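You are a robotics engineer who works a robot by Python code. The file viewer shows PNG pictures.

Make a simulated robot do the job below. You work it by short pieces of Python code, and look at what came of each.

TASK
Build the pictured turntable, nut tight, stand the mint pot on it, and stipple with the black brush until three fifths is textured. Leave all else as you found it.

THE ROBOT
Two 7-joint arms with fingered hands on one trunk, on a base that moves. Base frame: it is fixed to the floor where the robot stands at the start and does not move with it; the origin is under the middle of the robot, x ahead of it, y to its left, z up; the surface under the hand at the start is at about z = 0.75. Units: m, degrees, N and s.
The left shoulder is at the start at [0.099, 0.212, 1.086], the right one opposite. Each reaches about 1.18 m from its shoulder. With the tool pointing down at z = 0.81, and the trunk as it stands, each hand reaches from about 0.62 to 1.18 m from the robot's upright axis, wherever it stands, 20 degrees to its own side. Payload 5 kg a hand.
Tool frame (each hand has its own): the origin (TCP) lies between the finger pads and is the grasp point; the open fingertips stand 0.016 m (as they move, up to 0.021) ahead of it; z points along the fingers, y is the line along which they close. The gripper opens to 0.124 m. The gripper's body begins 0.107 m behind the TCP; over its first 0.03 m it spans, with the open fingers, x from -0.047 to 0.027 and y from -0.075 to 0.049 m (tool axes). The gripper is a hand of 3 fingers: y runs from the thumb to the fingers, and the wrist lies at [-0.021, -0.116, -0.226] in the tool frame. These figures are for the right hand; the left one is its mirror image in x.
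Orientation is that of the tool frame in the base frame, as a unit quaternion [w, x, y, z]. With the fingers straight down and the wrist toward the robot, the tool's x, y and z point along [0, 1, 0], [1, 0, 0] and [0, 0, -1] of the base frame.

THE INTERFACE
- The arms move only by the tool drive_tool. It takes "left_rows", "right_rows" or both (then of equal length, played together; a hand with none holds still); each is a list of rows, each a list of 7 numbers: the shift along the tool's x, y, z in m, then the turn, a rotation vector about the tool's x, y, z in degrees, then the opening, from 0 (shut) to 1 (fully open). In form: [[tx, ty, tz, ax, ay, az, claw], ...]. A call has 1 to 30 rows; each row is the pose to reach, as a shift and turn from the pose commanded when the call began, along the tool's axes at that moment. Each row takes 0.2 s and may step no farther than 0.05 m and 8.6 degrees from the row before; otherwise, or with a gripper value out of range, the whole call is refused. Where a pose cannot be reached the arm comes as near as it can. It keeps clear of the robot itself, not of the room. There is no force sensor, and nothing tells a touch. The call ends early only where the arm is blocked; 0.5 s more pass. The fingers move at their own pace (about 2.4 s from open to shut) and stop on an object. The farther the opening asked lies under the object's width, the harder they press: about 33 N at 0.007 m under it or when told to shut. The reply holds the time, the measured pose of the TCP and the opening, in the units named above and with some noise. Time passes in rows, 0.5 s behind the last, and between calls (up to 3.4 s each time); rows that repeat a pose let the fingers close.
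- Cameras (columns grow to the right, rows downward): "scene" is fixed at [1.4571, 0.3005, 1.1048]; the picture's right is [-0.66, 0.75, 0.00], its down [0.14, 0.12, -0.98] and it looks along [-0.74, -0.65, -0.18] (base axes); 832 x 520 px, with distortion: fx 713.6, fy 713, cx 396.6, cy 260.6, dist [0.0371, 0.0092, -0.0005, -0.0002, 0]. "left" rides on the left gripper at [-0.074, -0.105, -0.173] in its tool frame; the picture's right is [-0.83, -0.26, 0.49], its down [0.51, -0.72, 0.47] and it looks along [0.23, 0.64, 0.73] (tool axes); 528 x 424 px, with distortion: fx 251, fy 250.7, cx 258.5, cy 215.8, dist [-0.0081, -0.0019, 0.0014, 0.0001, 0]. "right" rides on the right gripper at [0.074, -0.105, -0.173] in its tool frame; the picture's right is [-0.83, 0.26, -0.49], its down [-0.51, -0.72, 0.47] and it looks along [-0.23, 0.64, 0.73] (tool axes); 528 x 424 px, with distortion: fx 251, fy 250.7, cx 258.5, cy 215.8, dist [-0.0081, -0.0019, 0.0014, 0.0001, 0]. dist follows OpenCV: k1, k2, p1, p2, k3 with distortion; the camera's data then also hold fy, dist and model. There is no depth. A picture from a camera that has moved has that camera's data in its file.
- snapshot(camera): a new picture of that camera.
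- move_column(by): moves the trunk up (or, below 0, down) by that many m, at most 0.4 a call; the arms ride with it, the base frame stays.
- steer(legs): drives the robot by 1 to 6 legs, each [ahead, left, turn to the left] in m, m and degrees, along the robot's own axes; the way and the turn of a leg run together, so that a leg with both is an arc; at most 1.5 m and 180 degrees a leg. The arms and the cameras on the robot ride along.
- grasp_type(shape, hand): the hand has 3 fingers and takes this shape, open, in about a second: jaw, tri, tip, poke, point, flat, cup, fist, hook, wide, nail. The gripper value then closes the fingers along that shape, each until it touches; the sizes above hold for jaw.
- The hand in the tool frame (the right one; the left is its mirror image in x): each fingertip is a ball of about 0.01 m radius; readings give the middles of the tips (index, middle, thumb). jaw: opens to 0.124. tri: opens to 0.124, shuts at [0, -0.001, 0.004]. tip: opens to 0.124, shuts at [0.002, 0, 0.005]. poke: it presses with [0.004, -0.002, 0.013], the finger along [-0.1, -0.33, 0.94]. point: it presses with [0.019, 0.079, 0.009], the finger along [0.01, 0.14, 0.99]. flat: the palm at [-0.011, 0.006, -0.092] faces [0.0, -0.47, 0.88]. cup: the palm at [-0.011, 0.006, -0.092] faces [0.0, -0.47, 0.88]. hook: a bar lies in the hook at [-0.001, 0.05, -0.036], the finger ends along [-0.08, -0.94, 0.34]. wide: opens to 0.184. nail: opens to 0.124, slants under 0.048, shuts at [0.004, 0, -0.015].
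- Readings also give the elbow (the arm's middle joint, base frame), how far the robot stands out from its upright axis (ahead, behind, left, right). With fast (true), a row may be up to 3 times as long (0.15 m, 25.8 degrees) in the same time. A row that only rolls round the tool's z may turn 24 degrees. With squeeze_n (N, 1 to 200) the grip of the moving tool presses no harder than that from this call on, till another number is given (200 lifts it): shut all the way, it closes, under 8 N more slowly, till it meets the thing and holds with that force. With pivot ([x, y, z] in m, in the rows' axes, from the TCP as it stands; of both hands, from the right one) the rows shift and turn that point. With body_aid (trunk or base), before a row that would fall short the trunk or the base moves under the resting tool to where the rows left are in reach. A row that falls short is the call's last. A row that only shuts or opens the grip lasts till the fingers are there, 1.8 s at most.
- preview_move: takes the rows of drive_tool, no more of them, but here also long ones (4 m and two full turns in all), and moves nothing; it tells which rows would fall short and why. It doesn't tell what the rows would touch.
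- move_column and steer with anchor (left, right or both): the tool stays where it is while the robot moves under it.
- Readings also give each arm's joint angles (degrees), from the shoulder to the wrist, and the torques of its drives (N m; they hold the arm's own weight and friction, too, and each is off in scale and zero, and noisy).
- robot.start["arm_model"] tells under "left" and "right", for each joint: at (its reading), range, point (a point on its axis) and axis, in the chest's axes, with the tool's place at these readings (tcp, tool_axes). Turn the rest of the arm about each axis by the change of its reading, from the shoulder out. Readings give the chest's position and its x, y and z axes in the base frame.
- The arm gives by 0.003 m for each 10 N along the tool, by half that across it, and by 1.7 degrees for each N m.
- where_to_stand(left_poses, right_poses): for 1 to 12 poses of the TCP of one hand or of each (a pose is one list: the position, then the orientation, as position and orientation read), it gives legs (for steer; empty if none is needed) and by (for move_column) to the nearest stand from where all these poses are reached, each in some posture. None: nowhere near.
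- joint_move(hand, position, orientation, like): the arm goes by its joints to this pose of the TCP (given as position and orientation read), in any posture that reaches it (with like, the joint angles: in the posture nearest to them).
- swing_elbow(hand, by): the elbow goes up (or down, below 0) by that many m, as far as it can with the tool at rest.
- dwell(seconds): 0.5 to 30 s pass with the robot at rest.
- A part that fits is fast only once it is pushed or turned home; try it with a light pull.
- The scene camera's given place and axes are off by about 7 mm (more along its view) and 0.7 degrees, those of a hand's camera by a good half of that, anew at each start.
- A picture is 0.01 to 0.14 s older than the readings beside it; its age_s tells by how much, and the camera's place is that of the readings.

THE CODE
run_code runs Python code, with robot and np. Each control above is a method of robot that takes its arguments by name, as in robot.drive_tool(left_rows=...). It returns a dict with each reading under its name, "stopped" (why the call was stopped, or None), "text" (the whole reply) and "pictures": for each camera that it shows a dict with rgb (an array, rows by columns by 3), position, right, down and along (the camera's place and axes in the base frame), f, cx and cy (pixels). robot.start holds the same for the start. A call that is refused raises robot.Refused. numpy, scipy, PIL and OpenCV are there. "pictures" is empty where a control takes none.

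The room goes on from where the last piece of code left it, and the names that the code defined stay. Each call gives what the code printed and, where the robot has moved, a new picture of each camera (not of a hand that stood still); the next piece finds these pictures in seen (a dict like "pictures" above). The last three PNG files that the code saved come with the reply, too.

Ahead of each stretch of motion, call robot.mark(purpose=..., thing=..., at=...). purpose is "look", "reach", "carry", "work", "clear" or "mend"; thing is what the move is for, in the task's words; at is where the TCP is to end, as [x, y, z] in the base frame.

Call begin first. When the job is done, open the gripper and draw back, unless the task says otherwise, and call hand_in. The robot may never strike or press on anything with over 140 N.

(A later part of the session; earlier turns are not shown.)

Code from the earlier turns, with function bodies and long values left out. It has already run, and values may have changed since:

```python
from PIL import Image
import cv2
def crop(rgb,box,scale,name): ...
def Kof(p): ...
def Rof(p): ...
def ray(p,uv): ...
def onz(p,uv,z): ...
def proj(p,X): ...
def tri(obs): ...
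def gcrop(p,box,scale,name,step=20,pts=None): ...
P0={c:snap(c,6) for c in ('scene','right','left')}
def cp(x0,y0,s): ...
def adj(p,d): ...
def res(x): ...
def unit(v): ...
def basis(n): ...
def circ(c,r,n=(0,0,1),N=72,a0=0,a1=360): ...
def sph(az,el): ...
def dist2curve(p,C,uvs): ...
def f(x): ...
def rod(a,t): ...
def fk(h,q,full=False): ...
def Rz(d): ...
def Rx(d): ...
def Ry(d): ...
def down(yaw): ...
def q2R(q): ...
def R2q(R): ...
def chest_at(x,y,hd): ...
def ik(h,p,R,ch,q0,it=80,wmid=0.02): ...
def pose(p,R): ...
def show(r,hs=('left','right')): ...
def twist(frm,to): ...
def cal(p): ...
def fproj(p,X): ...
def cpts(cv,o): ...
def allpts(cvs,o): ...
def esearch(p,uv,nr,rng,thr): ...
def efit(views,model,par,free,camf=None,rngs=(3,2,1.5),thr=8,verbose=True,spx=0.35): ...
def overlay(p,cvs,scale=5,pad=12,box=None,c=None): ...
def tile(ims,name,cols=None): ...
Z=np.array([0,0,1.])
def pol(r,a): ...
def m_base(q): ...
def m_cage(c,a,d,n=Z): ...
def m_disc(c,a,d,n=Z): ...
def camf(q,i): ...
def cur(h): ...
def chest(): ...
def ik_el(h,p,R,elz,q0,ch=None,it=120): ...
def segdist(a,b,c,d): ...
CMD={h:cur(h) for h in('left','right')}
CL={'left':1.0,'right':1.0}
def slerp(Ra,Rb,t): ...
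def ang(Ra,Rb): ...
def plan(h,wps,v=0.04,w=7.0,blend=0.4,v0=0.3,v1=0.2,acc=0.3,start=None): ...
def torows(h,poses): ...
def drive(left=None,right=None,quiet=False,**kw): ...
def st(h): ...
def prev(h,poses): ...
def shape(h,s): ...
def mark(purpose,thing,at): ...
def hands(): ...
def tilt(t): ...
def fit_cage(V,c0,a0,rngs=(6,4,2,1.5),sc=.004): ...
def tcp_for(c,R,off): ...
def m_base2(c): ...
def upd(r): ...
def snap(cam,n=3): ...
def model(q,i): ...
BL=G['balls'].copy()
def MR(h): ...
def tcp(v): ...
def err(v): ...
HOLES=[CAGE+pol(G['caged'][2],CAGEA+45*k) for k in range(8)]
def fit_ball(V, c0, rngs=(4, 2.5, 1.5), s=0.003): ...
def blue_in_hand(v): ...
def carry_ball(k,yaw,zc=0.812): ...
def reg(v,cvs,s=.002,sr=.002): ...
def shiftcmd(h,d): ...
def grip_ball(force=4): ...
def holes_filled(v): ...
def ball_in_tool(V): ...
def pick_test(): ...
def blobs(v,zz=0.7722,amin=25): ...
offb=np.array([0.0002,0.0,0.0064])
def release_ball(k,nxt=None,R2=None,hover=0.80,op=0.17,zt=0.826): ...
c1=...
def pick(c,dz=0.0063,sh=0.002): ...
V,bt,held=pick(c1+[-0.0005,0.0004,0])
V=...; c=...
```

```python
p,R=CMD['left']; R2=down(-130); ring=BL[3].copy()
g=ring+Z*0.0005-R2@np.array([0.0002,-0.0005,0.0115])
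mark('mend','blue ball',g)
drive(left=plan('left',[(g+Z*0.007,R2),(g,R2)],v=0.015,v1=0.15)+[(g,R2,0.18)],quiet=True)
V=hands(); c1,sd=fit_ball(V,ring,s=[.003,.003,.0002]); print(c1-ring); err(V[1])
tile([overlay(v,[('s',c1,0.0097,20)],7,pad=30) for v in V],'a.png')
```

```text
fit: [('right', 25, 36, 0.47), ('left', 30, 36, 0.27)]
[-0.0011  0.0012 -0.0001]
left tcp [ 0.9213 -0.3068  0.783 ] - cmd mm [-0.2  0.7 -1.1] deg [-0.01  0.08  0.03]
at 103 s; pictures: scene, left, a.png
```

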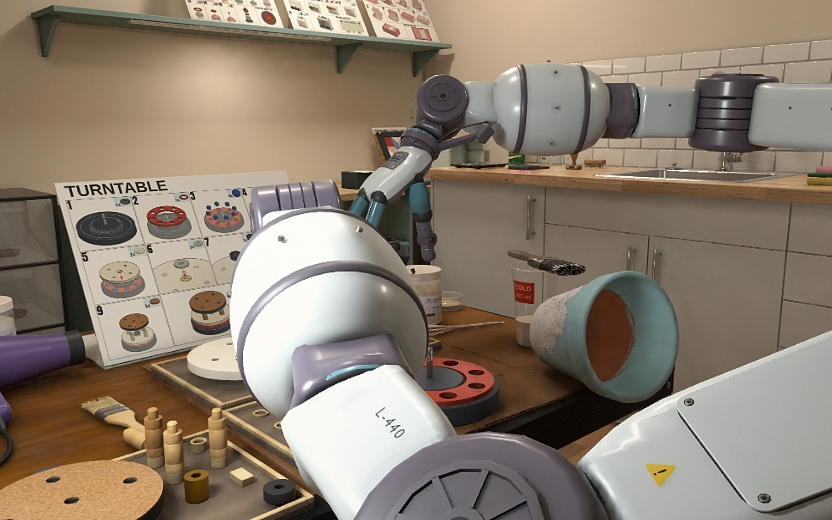

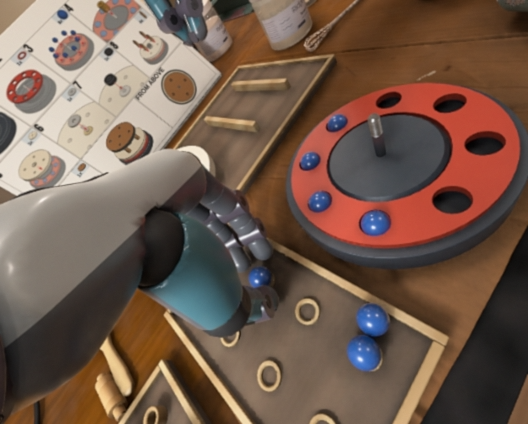

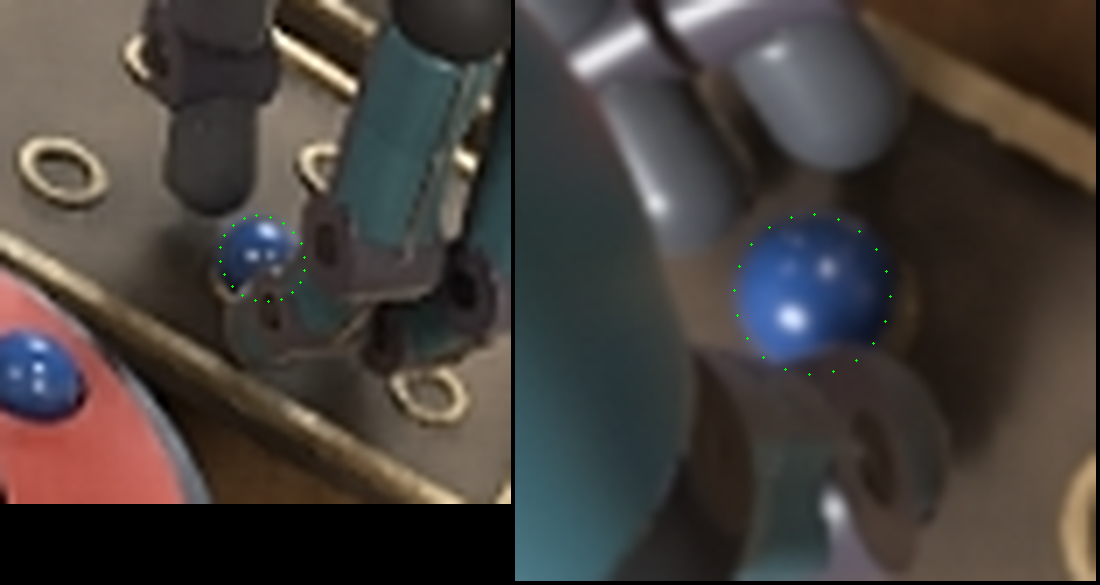

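```python
V,bt,held=pick(ring,dz=0.0055)
if bt[2]<8.3 and held:
    offb=np.array([0.0002,0.0,0.0055])
    V,c=carry_ball(3,-125,zc=0.845); print(ball_in_tool(V))
    if np.linalg.norm((c-HOLES[3])[:2])<0.003:
        release_ball(3,BL[5],down(-78),zt=0.848)
        V=hands(); err(V[1]); print(holes_filled(V[0]))
        c6,_=fit_ball(V,BL[5],s=[.003,.003,.0002]); c7,_=fit_ball(V,BL[6],s=[.003,.003,.0002]); print(c6,c7)
        tile([overlay(v,[('s',c6,0.0097,20),('s',c7,0.0097,20)],7,pad=30) for v in V],'a.png')
```

```text
left tcp [ 0.9226 -0.3059  0.7797] - cmd mm [-0.7 -0.1  2. ] deg [ 0.    0.12 -0.03]
(292, (np.float64(255.2), np.float64(272.7))) in tool [-0.6  0.8  7.2] 0.0111 [[-0.0118, 0.0137, 0.0052], [0.0117, 0.0147, 0.0043], [-0.0002, -0.017, 0.0032]] True
t=110.8 left at [ 0.7263 -0.2589  0.8028] err mm [-1.1  1.8 -0.1] deg [ 0.1 -0.  -0. ] w 0.0111 q [ 98.  21. -61. 101.  53. -76.  20.] el [1.14 0.08 0.88]
left tcp [ 0.729  -0.2613  0.8021] - cmd mm [ 1.6 -0.5 -0.8] deg [ 0.11 -0.   -0.1 ]
fit: [('left', 25, 36, 0.2)]
blue (268, (np.float64(255.4), np.float64(272.4))) ball-hole mm [ 0.1  1.2 12.1] [[-0.0118, 0.0137, 0.0052], [0.0117, 0.0147, 0.0043], [-0.0002, -0.017, 0.0032]]
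[-0.7384  1.0442  7.5205]
left tcp [ 0.9332 -0.2087  0.8   ] - cmd mm [ 0.8  1.6 -0. ] deg [-0.13 -0.03  0.09]
[0, 0, 0, 1, 1, 1, 1, 1]
fit: [('right', 23, 36, 0.43), ('left', 26, 36, 0.23)]
fit: [('right', 35, 36, 0.46), ('left', 31, 36, 0.2)]
[ 0.9312 -0.2114  0.7723] [ 0.9109 -0.2141  0.7725]
at 116 s; pictures: scene, left, a.png
```

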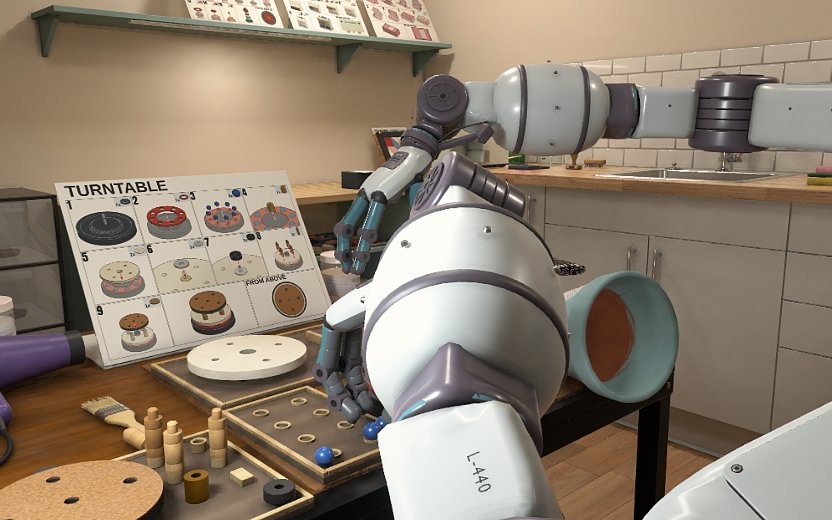

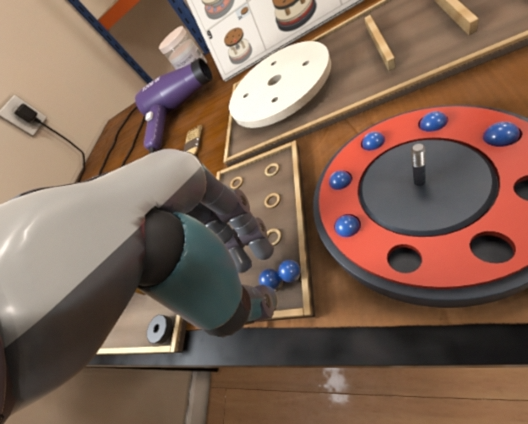

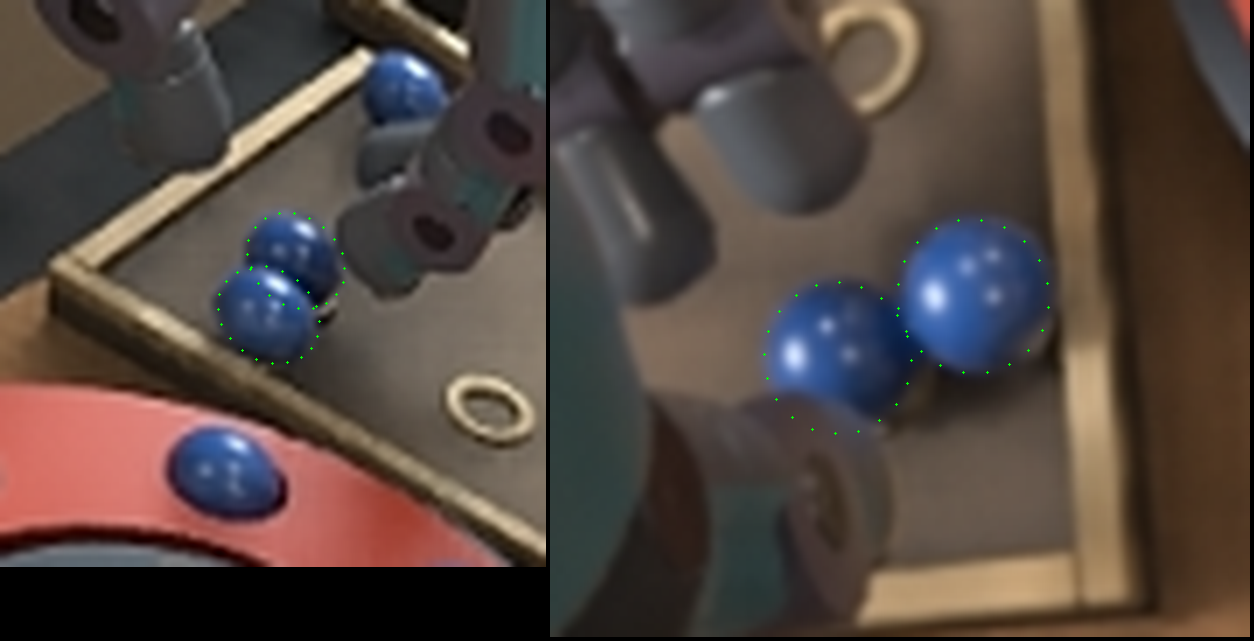

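```python
V,bt,held=pick(np.array([0.9324,-0.2122]),dz=0.006)
if bt[2]<8.8 and held:
    offb=np.array([0.0002,0.0,0.006])
    V,c=carry_ball(2,-82,zc=0.845); print(ball_in_tool(V))
    if np.linalg.norm((c-HOLES[2])[:2])<0.003:
        c7,_=fit_ball([snap('right')],BL[6],s=[.003,.003,.0001]); print(c7)
        release_ball(2,c7,down(-58)@Rx(4),zt=0.848)
        V=hands(); err(V[1]); print(holes_filled(V[0]))
        c7,_=fit_ball(V,c7,s=[.003,.003,.0002]); print(c7)
        tile([overlay(v,[('s',c7,0.0097,20)],7,pad=30) for v in V],'a.png')
```

```text
left tcp [ 0.9326 -0.2096  0.778 ] - cmd mm [ 0.6  0.7 -0.2] deg [-0.12 -0.1   0.14]
(309, (np.float64(255.6), np.float64(272.6))) in tool [-0.8  0.7  6.6] 0.0115 [[-0.0134, 0.0143, 0.0051], [0.012, 0.0148, 0.0048], [-0.0001, -0.0168, 0.0034]] True
t=124.2 left at [ 0.7357 -0.2134  0.8041] err mm [0.8 0.1 0.7] deg [-0.   0.2  0. ] w 0.0114 q [  96.   18.  -64.  112.   30. -101.   66.] el [1.11 0.08 0.87]
left tcp [ 0.737  -0.214   0.8046] - cmd mm [ 2.  -0.5  1.2] deg [-0.14  0.2   0.09]
fit: [('left', 24, 36, 0.14)]
blue (284, (np.float64(255.3), np.float64(272.4))) ball-hole mm [ 1.4 -1.6 12.3] [[-0.0134, 0.0143, 0.0051], [0.012, 0.0148, 0.0048], [-0.0001, -0.0168, 0.0034]]
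[-0.5577  0.7102  6.874 ]
fit: [('right', 11, 36, 0.21)]
[ 0.916  -0.2129  0.7724]
left tcp [ 0.9164 -0.2111  0.7991] - cmd mm [ 1.2  0.5 -0.9] deg [-0.08 -0.01  0.02]
[0, 0, 1, 1, 1, 1, 1, 1]
fit: [('right', 7, 36, 0.88), ('left', 11, 36, 0.44)]
[ 0.9143 -0.2162  0.7724]
at 129 s; pictures: scene, left, a.png
```

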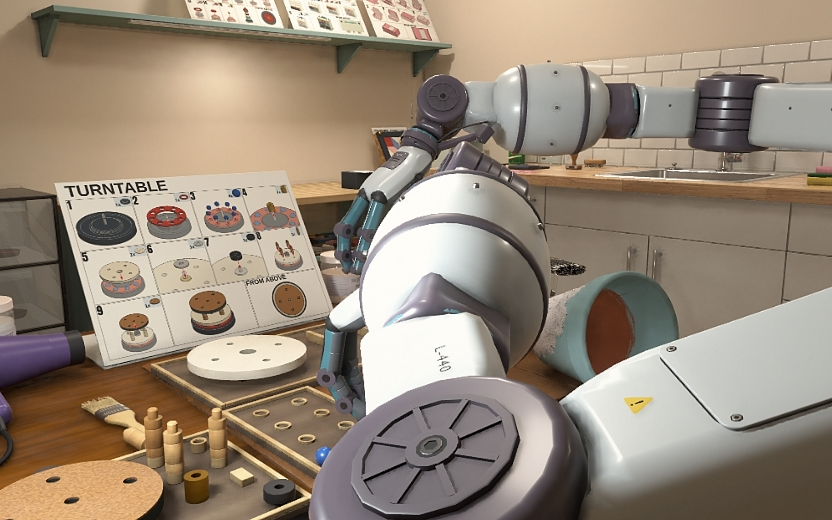

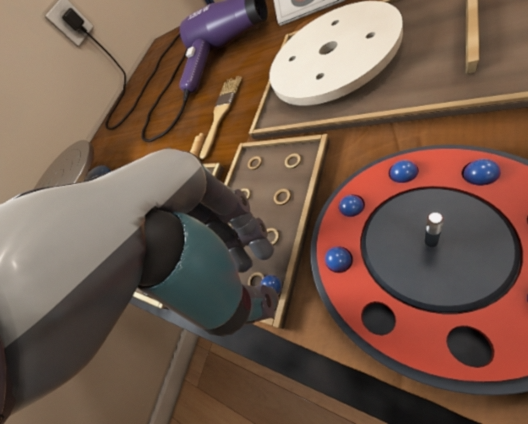

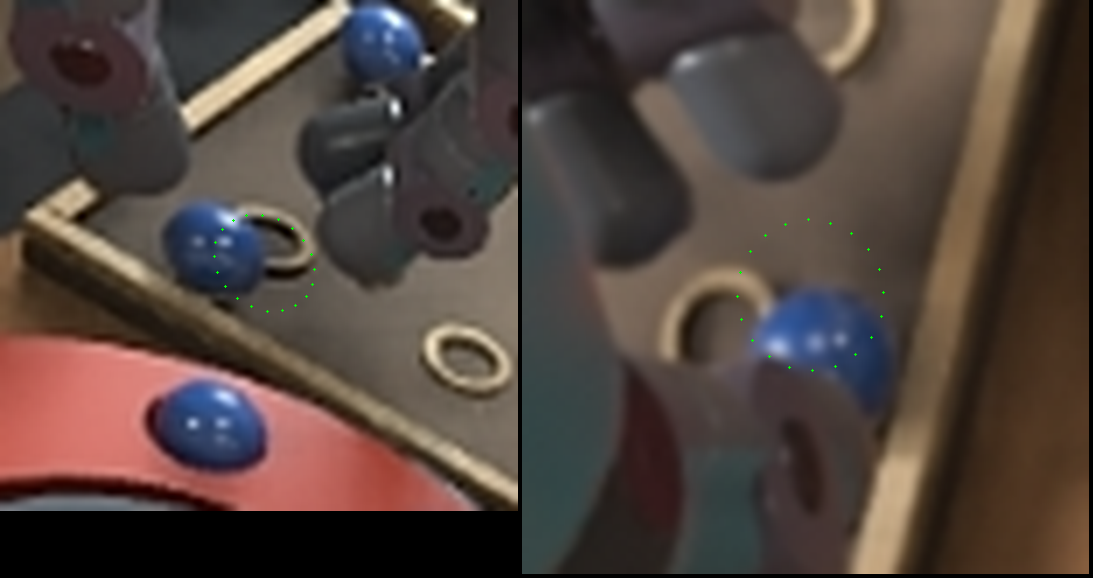

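```python
print(blobs(V[0]))
V=hands(); print(blobs(V[0]))
c7,_=fit_ball(V,np.r_[[b[0] for b in blobs(V[0]) if b[0][0]<0.96][0],0.7723],s=[.003,.003,.0002]); print(c7)
c8,_=fit_ball([V[0],P0['scene']][:1],np.array([1.009,-0.2057,0.7723]),s=[.003,.003,.0002]); print(c8)
tile([overlay(v,[('s',c7,0.0097,20)],7,pad=30) for v in V],'a.png')
```

```text
[(array([ 1.0103, -0.2046]), 79), (array([ 0.9148, -0.2061]), 89)]
[(array([ 1.0097, -0.2045]), 82), (array([ 0.9144, -0.2062]), 95)]
fit: [('right', 35, 36, 0.68), ('left', 22, 36, 0.24)]
[ 0.9115 -0.2069  0.7723]
fit: [('right', 30, 36, 0.34)]
[ 1.0072 -0.206   0.7723]
at 131 s; pictures: a.png
```

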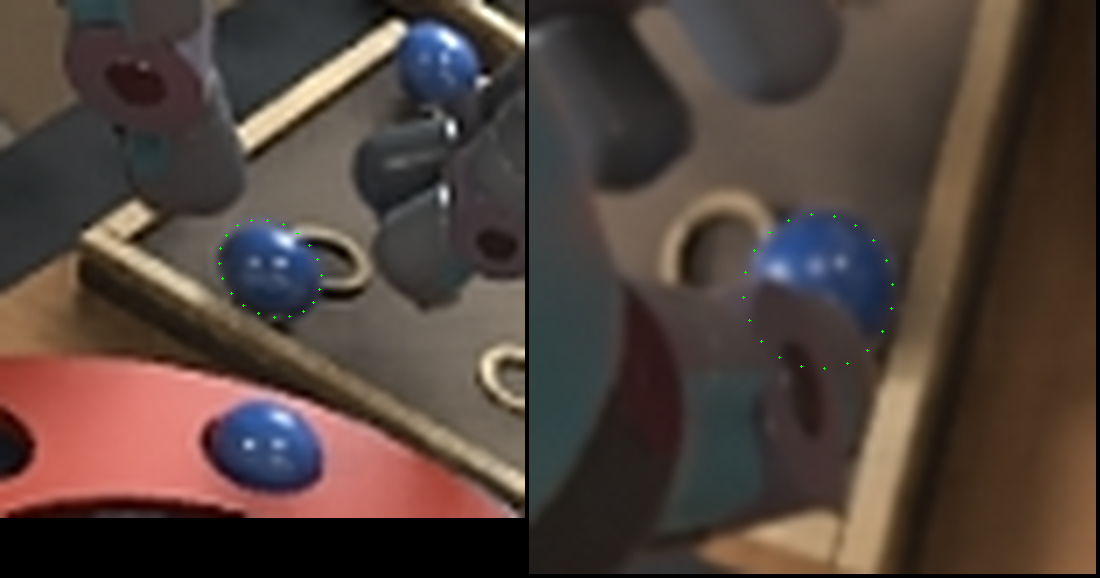

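```python
c7=np.array([0.9122,-0.2066,0.7722])
p,R=CMD['left']; g=c7-R@np.array([0,0.002,0.0068])
drive(left=plan('left',[(g+Z*0.016,R)],v=0.012,v0=0.8,v1=0.8),quiet=True)
V,bt,held=pick(c7,dz=0.0068)
tile([overlay(v,[('s',tcp(V[1])[0]+tcp(V[1])[1]@offb,0.0097,20)],7,pad=30) for v in V],'a.png')
if bt[2]<9.3 and held:
    offb=np.array([0.0002,0.0,bt[2]/1000-0.001])
    V,c=carry_ball(0,-72,zc=0.815); print(ball_in_tool(V))
```

```text
left tcp [ 0.9119 -0.2046  0.7821] - cmd mm [0.5 0.7 3. ] deg [-0.11  0.08 -0.02]
(226, (np.float64(256.3), np.float64(271.3))) in tool [-1.   0.9  8.4] 0.0078 [[-0.013, 0.0127, 0.0054], [0.0121, 0.0162, 0.0043], [0.0001, -0.0153, 0.0039]] True
t=138.9 left at [ 0.8202 -0.1906  0.8047] err mm [-1.   2.2 -0.1] deg [-0.2 -0.   0.3] w 0.0001 q [ 102.   29.  -70.  117.   36. -102.   79.] el [1.19 0.11 0.92]
left tcp [ 0.8227 -0.1917  0.8063] - cmd mm [1.5 1.1 1.5] deg [-0.08  0.16  0.34]
fit: [('left', 0, 36, None)]
blue (0, None) ball-hole mm [ 0.   0.  12.2] [[-0.012, 0.0065, 0.0047], [0.0118, 0.007, 0.005], [0.0001, -0.0076, 0.0039]]
[0.2  0.   7.39]
at 139 s; pictures: scene, left, a.png
```

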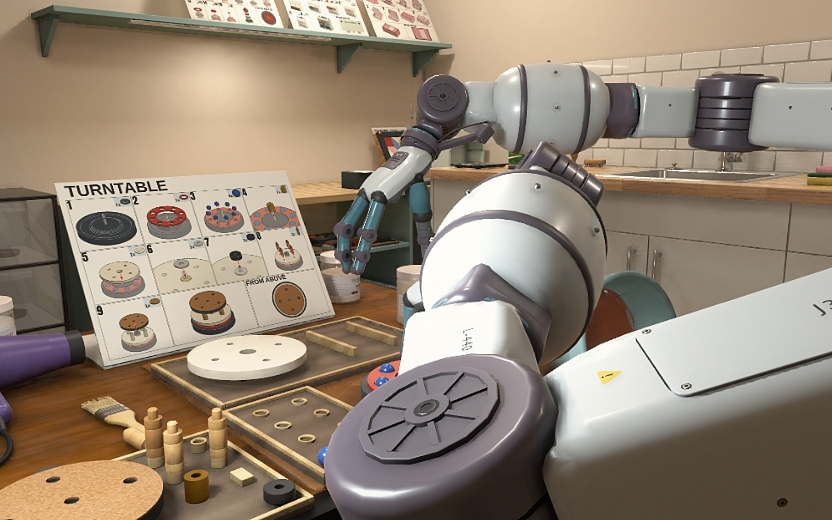

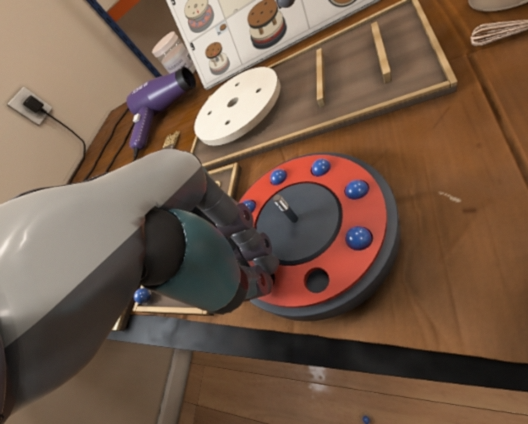

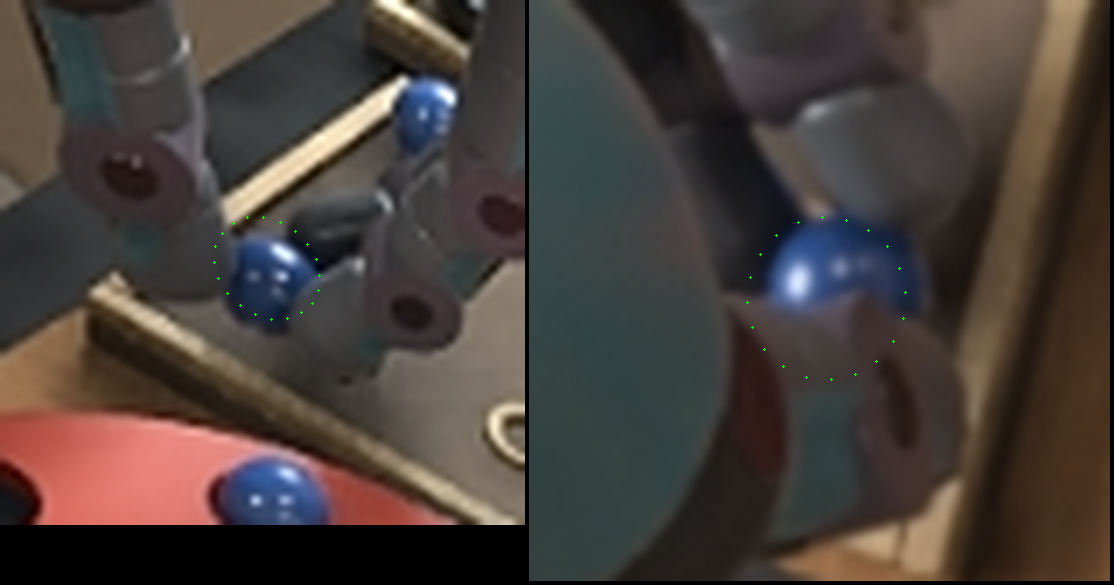

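```python
print('at drop',onz(cal(V[1]),(366,419),0.01))
def floor_blobs(v):
    a=v['rgb'].astype(int); m=((a[...,2]>a[...,0]+12)&(a[...,2]>a[...,1]+12)).astype(np.uint8)
    n,lab,stt,cen=cv2.connectedComponentsWithStats(m); c=cal(v)
    return [(cen[i].round(1),int(stt[i,4]),onz(c,cen[i],0.01).round(3)) for i in range(1,n) if 4<stt[i,4]<90 and ray(c,cen[i])[2]<-0.2]
for i in range(3):
    v=snap('left',1); print([b for b in floor_blobs(v) if b[0][1]>330])
Image.fromarray(v['rgb']).resize((1056,848),Image.LANCZOS).save('a.png')
v2=snap('right',2); Image.fromarray(v2['rgb']).resize((1056,848),Image.LANCZOS).save('b.png')
```

```text
at drop [ 0.9    -0.0161  0.01  ]
[]
[]
[]
at 142 s; pictures: a.png, b.png
```

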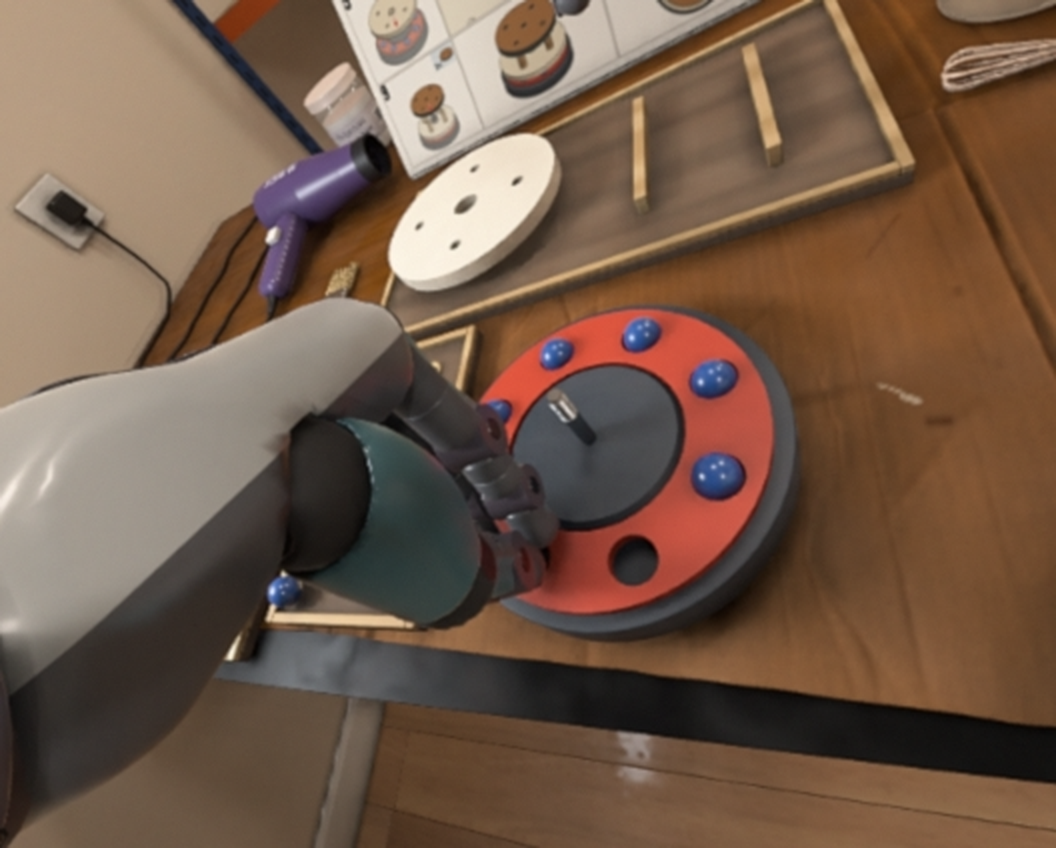

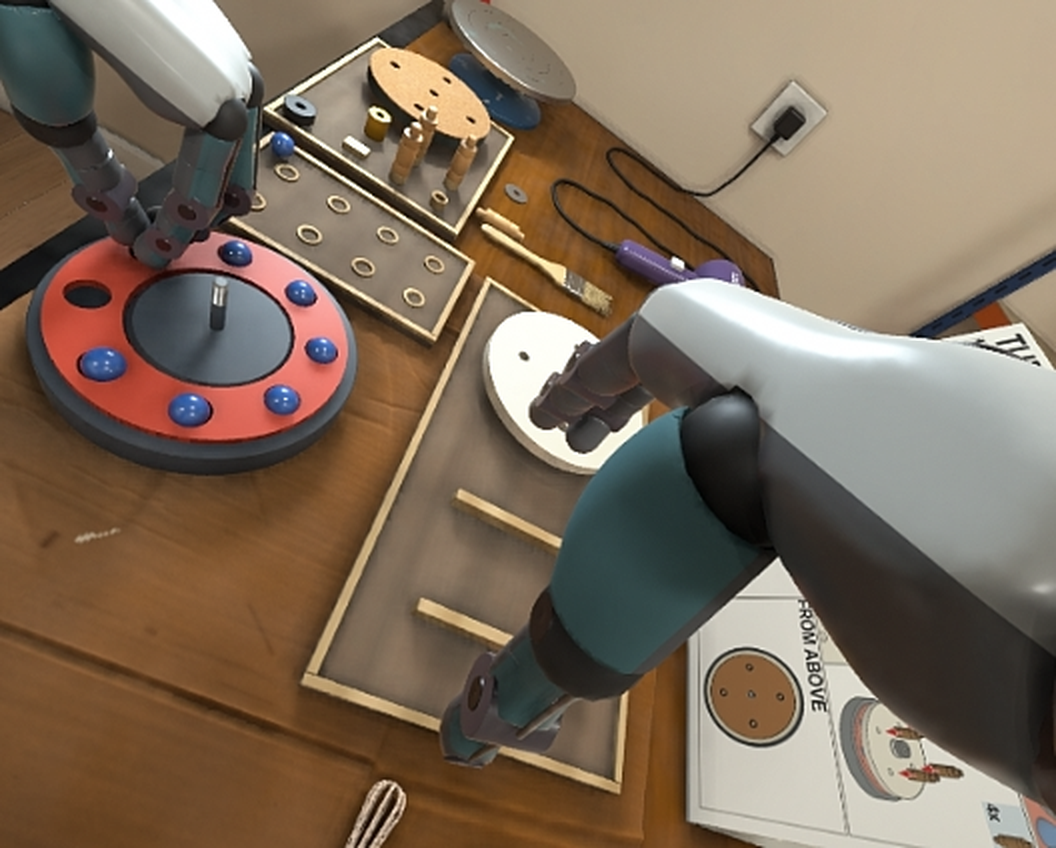

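```python
p,R=CMD['left']
Rl=Rx(25)@down(-180)
tg=np.array([1.10,-0.04,0.95])
pl=plan('left',[(p+Z*0.07,R,0.17),(tg,Rl,0.17)],v=0.045,w=8)
prev('left',pl)
mark('look','dropped blue ball',tg)
drive(left=pl,squeeze_n=20)
v=snap('left',2); print(floor_blobs(v))
Image.fromarray(v['rgb']).resize((1320,1060),Image.LANCZOS).save('a.png')
```

```text
every row is in reach
left fingertips at the last pose, as now bent (base frame): [[1.094, -0.025, 0.95], [1.093, -0.047, 0.94], [1.107, -0.037, 0.946]]
t=148.0 left at [ 1.0987 -0.0371  0.9492] err mm [-1.3  2.9 -0.8] deg [ 0.3 -0.   0. ] w 0.0213 q [ 104.   54.  -52.   94.  125. -110.  -43.] el [1.33 0.25 1.  ]
[(array([478. ,  26.8]), 74, array([-1.985,  3.797,  0.01 ])), (array([185.5, 262.8]), 11, array([ 0.424, -0.34 ,  0.01 ])), (array([257.6, 314.4]), 62, array([ 0.797, -0.045,  0.01 ]))]
at 148 s; pictures: scene, left, a.png
```

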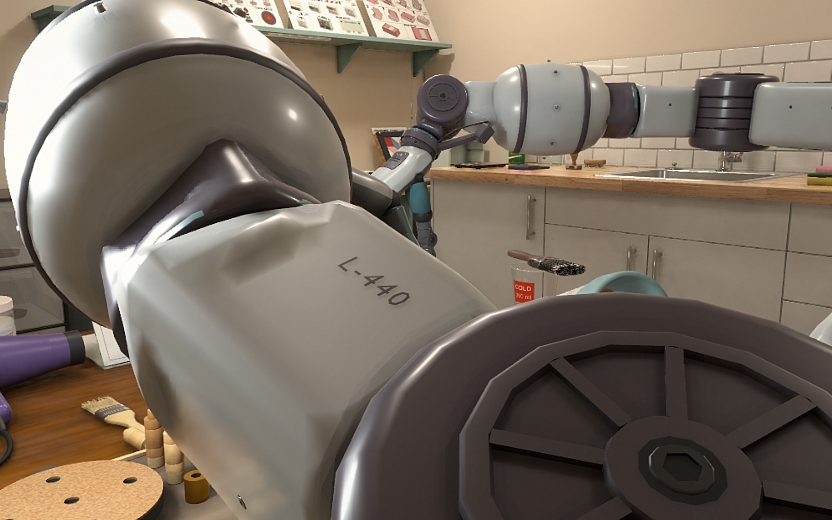

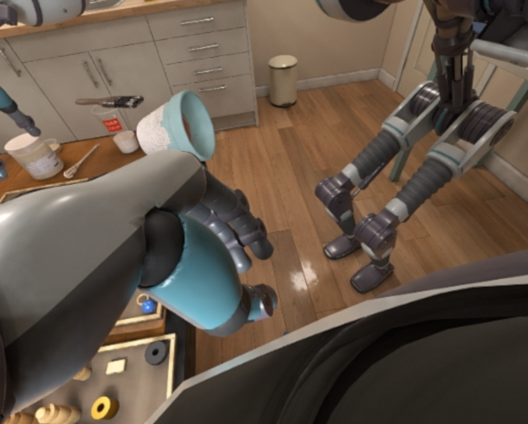

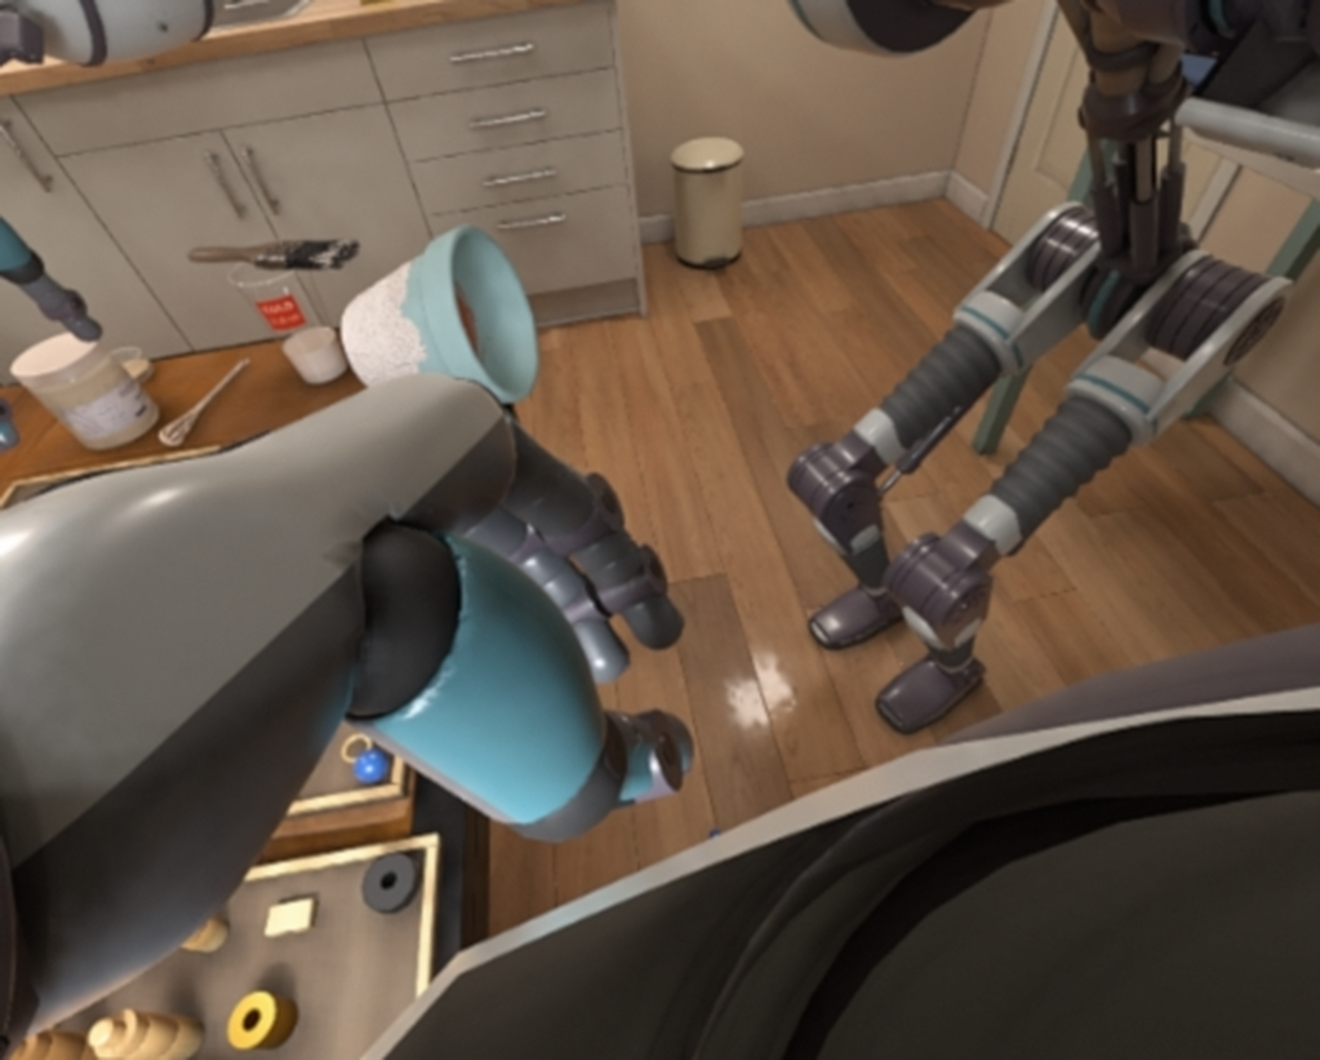

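```python
print(onz(cal(v),(285.3,333.3),0.01))
v2=snap('left',3); gcrop(v2,(265,315,305,350),16,'a.png',step=5)
print('toes',onz(cal(v),(328,252),0.02),onz(cal(v),(356,283),0.02),'heel',onz(cal(v),(391,268),0.03))
FB=onz(cal(v),(285.3,333.5),0.01)
for yw in (-77,-50,-20,-110):
    print(yw,robot.where_to_stand(left_poses=[pose(FB+Z*0.005,down(yw)),pose(FB+Z*0.15,down(yw))])['text'])
```

```text
[0.907  0.0469 0.01  ]
toes [0.604 0.383 0.02 ] [0.7974 0.4305 0.02  ] heel [0.783  0.6166 0.03  ]
-77 legs: []
by: -0.2
-50 legs: [[0.0, -0.075, 0.0]]
by: -0.2
-20 legs: [[0.0, 0.0, -15.0]]
by: -0.2
-110 legs: []
by: -0.2
at 150 s; pictures: scene, a.png
```

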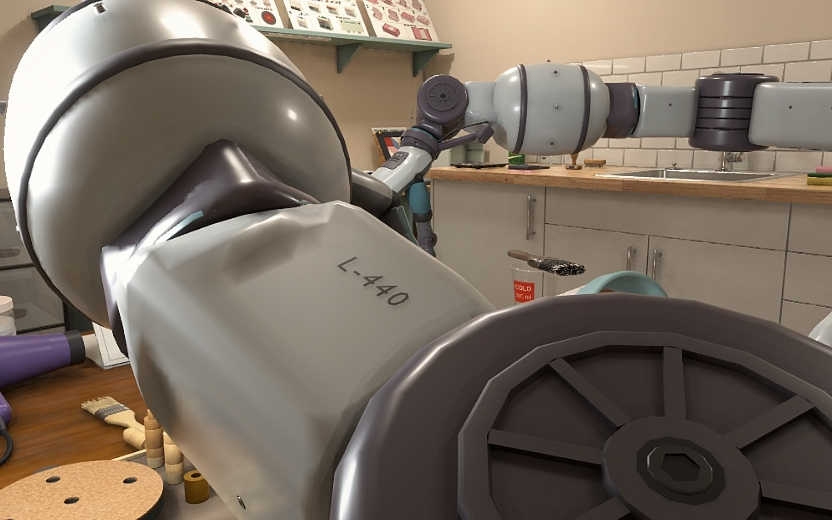

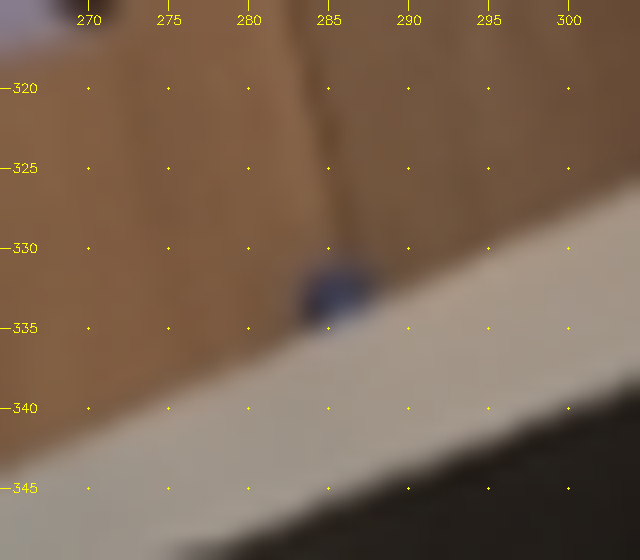

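```python
c8=np.array([1.008,-0.2058,0.7722]); R2=down(-135); g=c8-R2@np.array([0,0.002,0.009])
mark('reach','blue ball',g)
drive(left=plan('left',[(g+[0.01,0.02,0.07],R2,0.17),(g+Z*0.02,R2,0.17)],v=0.04,v1=0.12),quiet=True)
V=hands(); err(V[1]); c8,_=fit_ball(V,c8,s=[.003,.003,.0002]); print(c8)
tile([overlay(v,[('s',c8,0.0097,20)],7,pad=30) for v in V],'a.png')
```

```text
left tcp [ 1.0094 -0.2042  0.8012] - cmd mm [0.  0.2 0. ] deg [ 0.24  0.14 -0.2 ]
fit: [('right', 16, 36, 0.57), ('left', 25, 36, 0.29)]
[ 1.0071 -0.2034  0.7722]
at 153 s; pictures: scene, left, a.png
```

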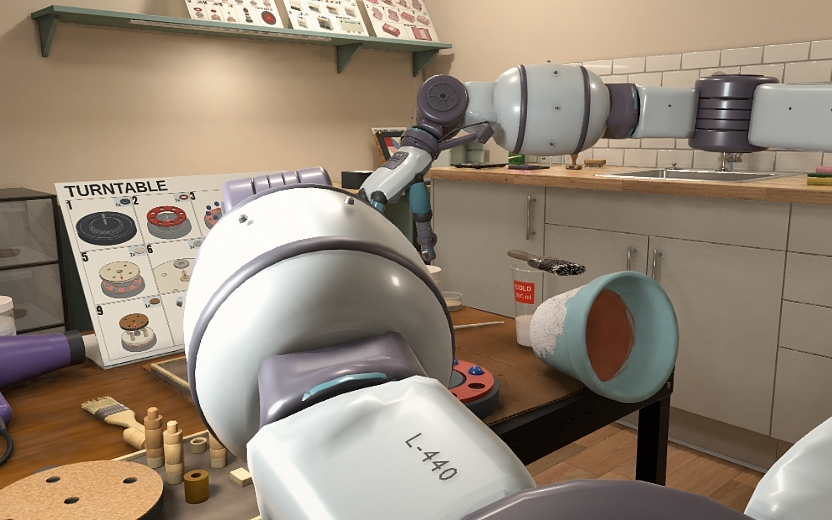

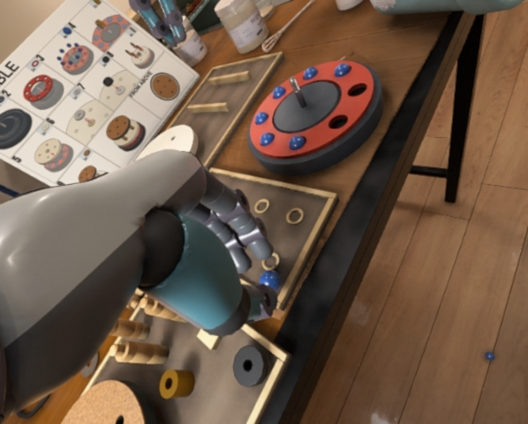

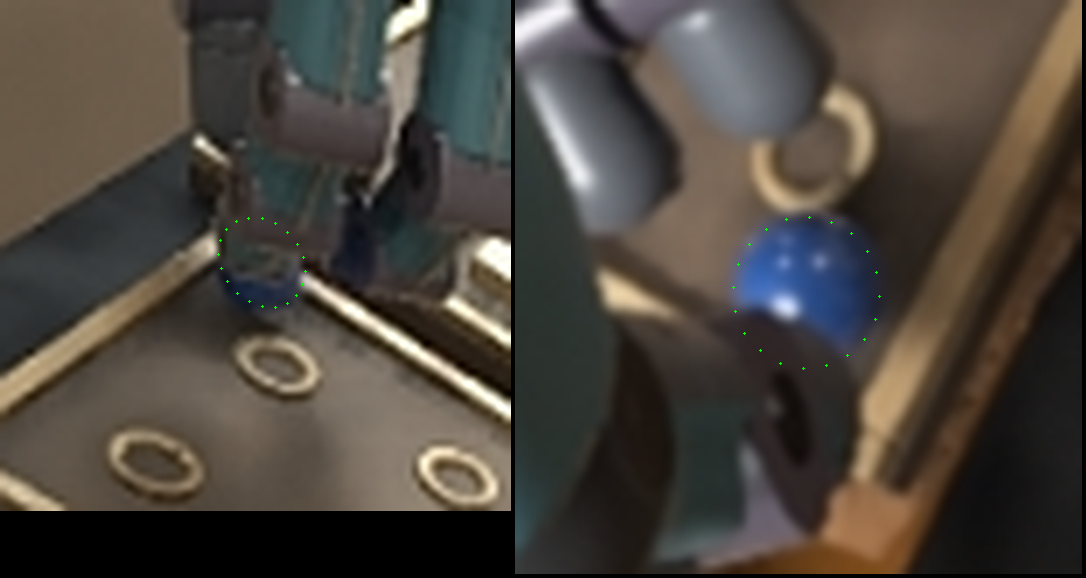

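```python
print(floor_blobs(V[1])[-3:], onz(cal(V[1]),(489,356),0.01))
R=CMD['left'][1]; g=np.array([1.0074,-0.2040,0.7722])-R@np.array([0,0.002,0.0085])
drive(left=plan('left',[(g,R)],v=0.012,v1=0.15)+[(g,R,0.0)],squeeze_n=3,quiet=True)
ring=np.array([0.9810,-0.2653,0.7722])
mark('carry','blue ball',ring+Z*0.01)
r=drive(left=plan('left',[(g+Z*0.008,R)],v=0.008,v0=0.5,v1=0.5),quiet=True)
V=hands(); bt=ball_in_tool(V); print(bt,r['left_fingertips'])
g2=ring+Z*0.0005-R@(bt/1000)
drive(left=plan('left',[(np.r_[g2[:2],g[2]+0.008],R),(g2,R)],v=0.02,v1=0.15)+[(g2,R,0.2)],quiet=True)
V=hands(); c1,sd=fit_ball(V,ring,s=[.003,.003,.0002]); print(c1-ring); err(V[1])
tile([overlay(v,[('s',c1,0.0097,20)],7,pad=30) for v in V],'a.png')
```

```text
[(array([489.5, 355.7]), 44, array([0.908, 0.051, 0.01 ]))] [0.9098 0.0503 0.01  ]
[-0.0768 -0.1937 11.0577] [[-0.0125, 0.0137, 0.0046], [0.0114, 0.0118, 0.0042], [-0.0005, -0.0137, 0.0034]]
fit: [('right', 11, 36, 0.19), ('left', 0, 36, None)]
[ 0.0014 -0.0045  0.    ]
left tcp [ 0.9814 -0.267   0.7832] - cmd mm [ 0.5 -1.5 -0.5] deg [ 0.2   0.15 -0.12]
at 161 s; pictures: scene, left, a.png
```

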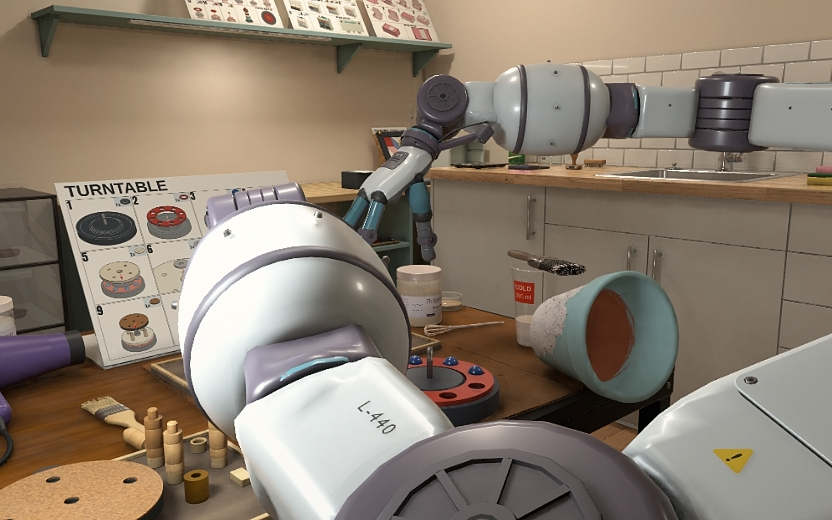

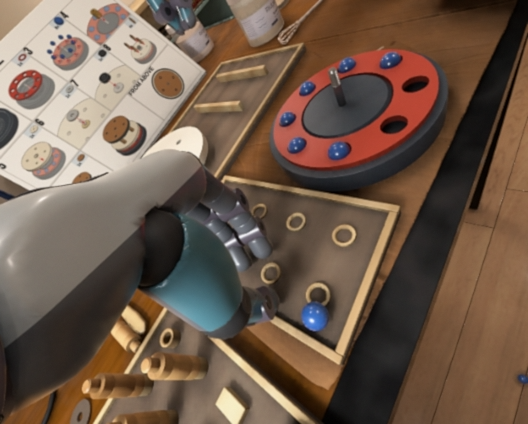

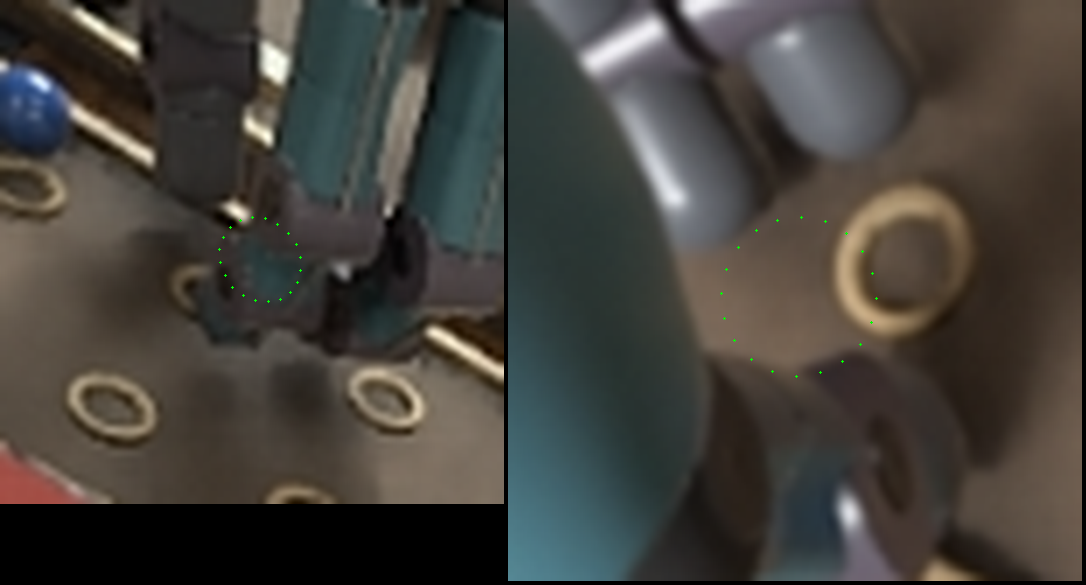

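```python
V=hands(); print(blobs(V[0]),blobs(V[1]))
c8,_=fit_ball(V,np.r_[blobs(V[1])[0][0],0.7722],s=[.003,.003,.0002]); print(c8)
gcrop(V[1],(230,190,400,370),6,'a.png',step=10)
cl=cal(V[1])
print('ring',onz(cl,(318,293.5),0.7645),onz(cl,(271,272),0.7645))
```

```text
[(array([ 0.9928, -0.2081]), 82)] [(array([ 0.9931, -0.2092]), 568)]
fit: [('right', 33, 36, 0.51), ('left', 34, 36, 0.14)]
[ 0.9928 -0.2091  0.7722]
ring [ 0.9756 -0.2148  0.7645] [ 0.9719 -0.2618  0.7645]
at 163 s; pictures: a.png
```

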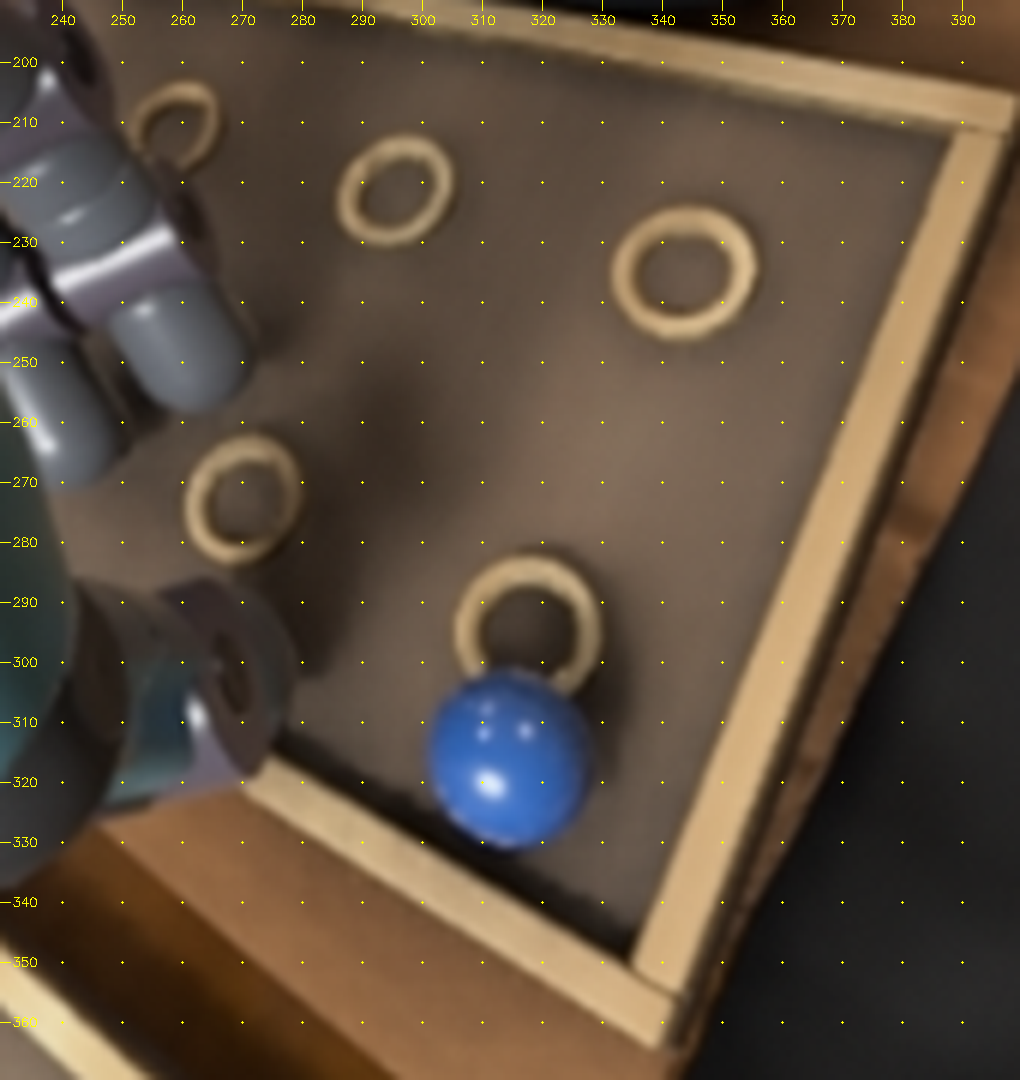

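```python
print('corner',onz(cl,(335,350),0.7657),onz(cl,(389,211),0.7657),onz(cl,(275,315),0.7657))
p,R=CMD['left']; R2=down(-100)
mark('mend','blue ball',c8)
drive(left=plan('left',[(p+Z*0.02,R),(c8+Z*0.045,R2)],v=0.03),quiet=True)
shape('left','nail')
r=drive(left=plan('left',[(c8+Z*0.025,R2,0.25)],v=0.03)+[(c8+Z*0.025,R2,0.25)],squeeze_n=20); print(r['left_fingertips'])
V=hands(); err(V[1]); sc_=snap('scene')
tile([overlay(v,[('s',c8,0.0097,20)],7,pad=45) for v in V],'a.png')
```

```text
corner [ 1.0074 -0.1906  0.7657] [ 0.8966 -0.1815  0.7657] [ 1.0035 -0.2421  0.7657]
left nail 0.1182 [[-0.0036, 0.0698, 0.004], [0.0139, -0.0044, -0.0534], [0.0001, -0.0716, 0.0016]]
t=169.9 left at [ 0.993  -0.2068  0.7965] err mm [ 0.2  2.3 -0.7] deg [-0.1  0.   0. ] w 0.0307 q [ 96.  50. -59. 113.  54. -72.  35.] el [1.31 0.24 0.93]
[[-0.0045, 0.024, -0.0143], [0.0128, -0.0043, -0.0573], [-0.0032, -0.0268, -0.0157]]
left tcp [ 0.9929 -0.2093  0.7967] - cmd mm [ 0.1 -0.2 -0.5] deg [-0.06  0.02 -0.02]
at 170 s; pictures: scene, left, a.png
```

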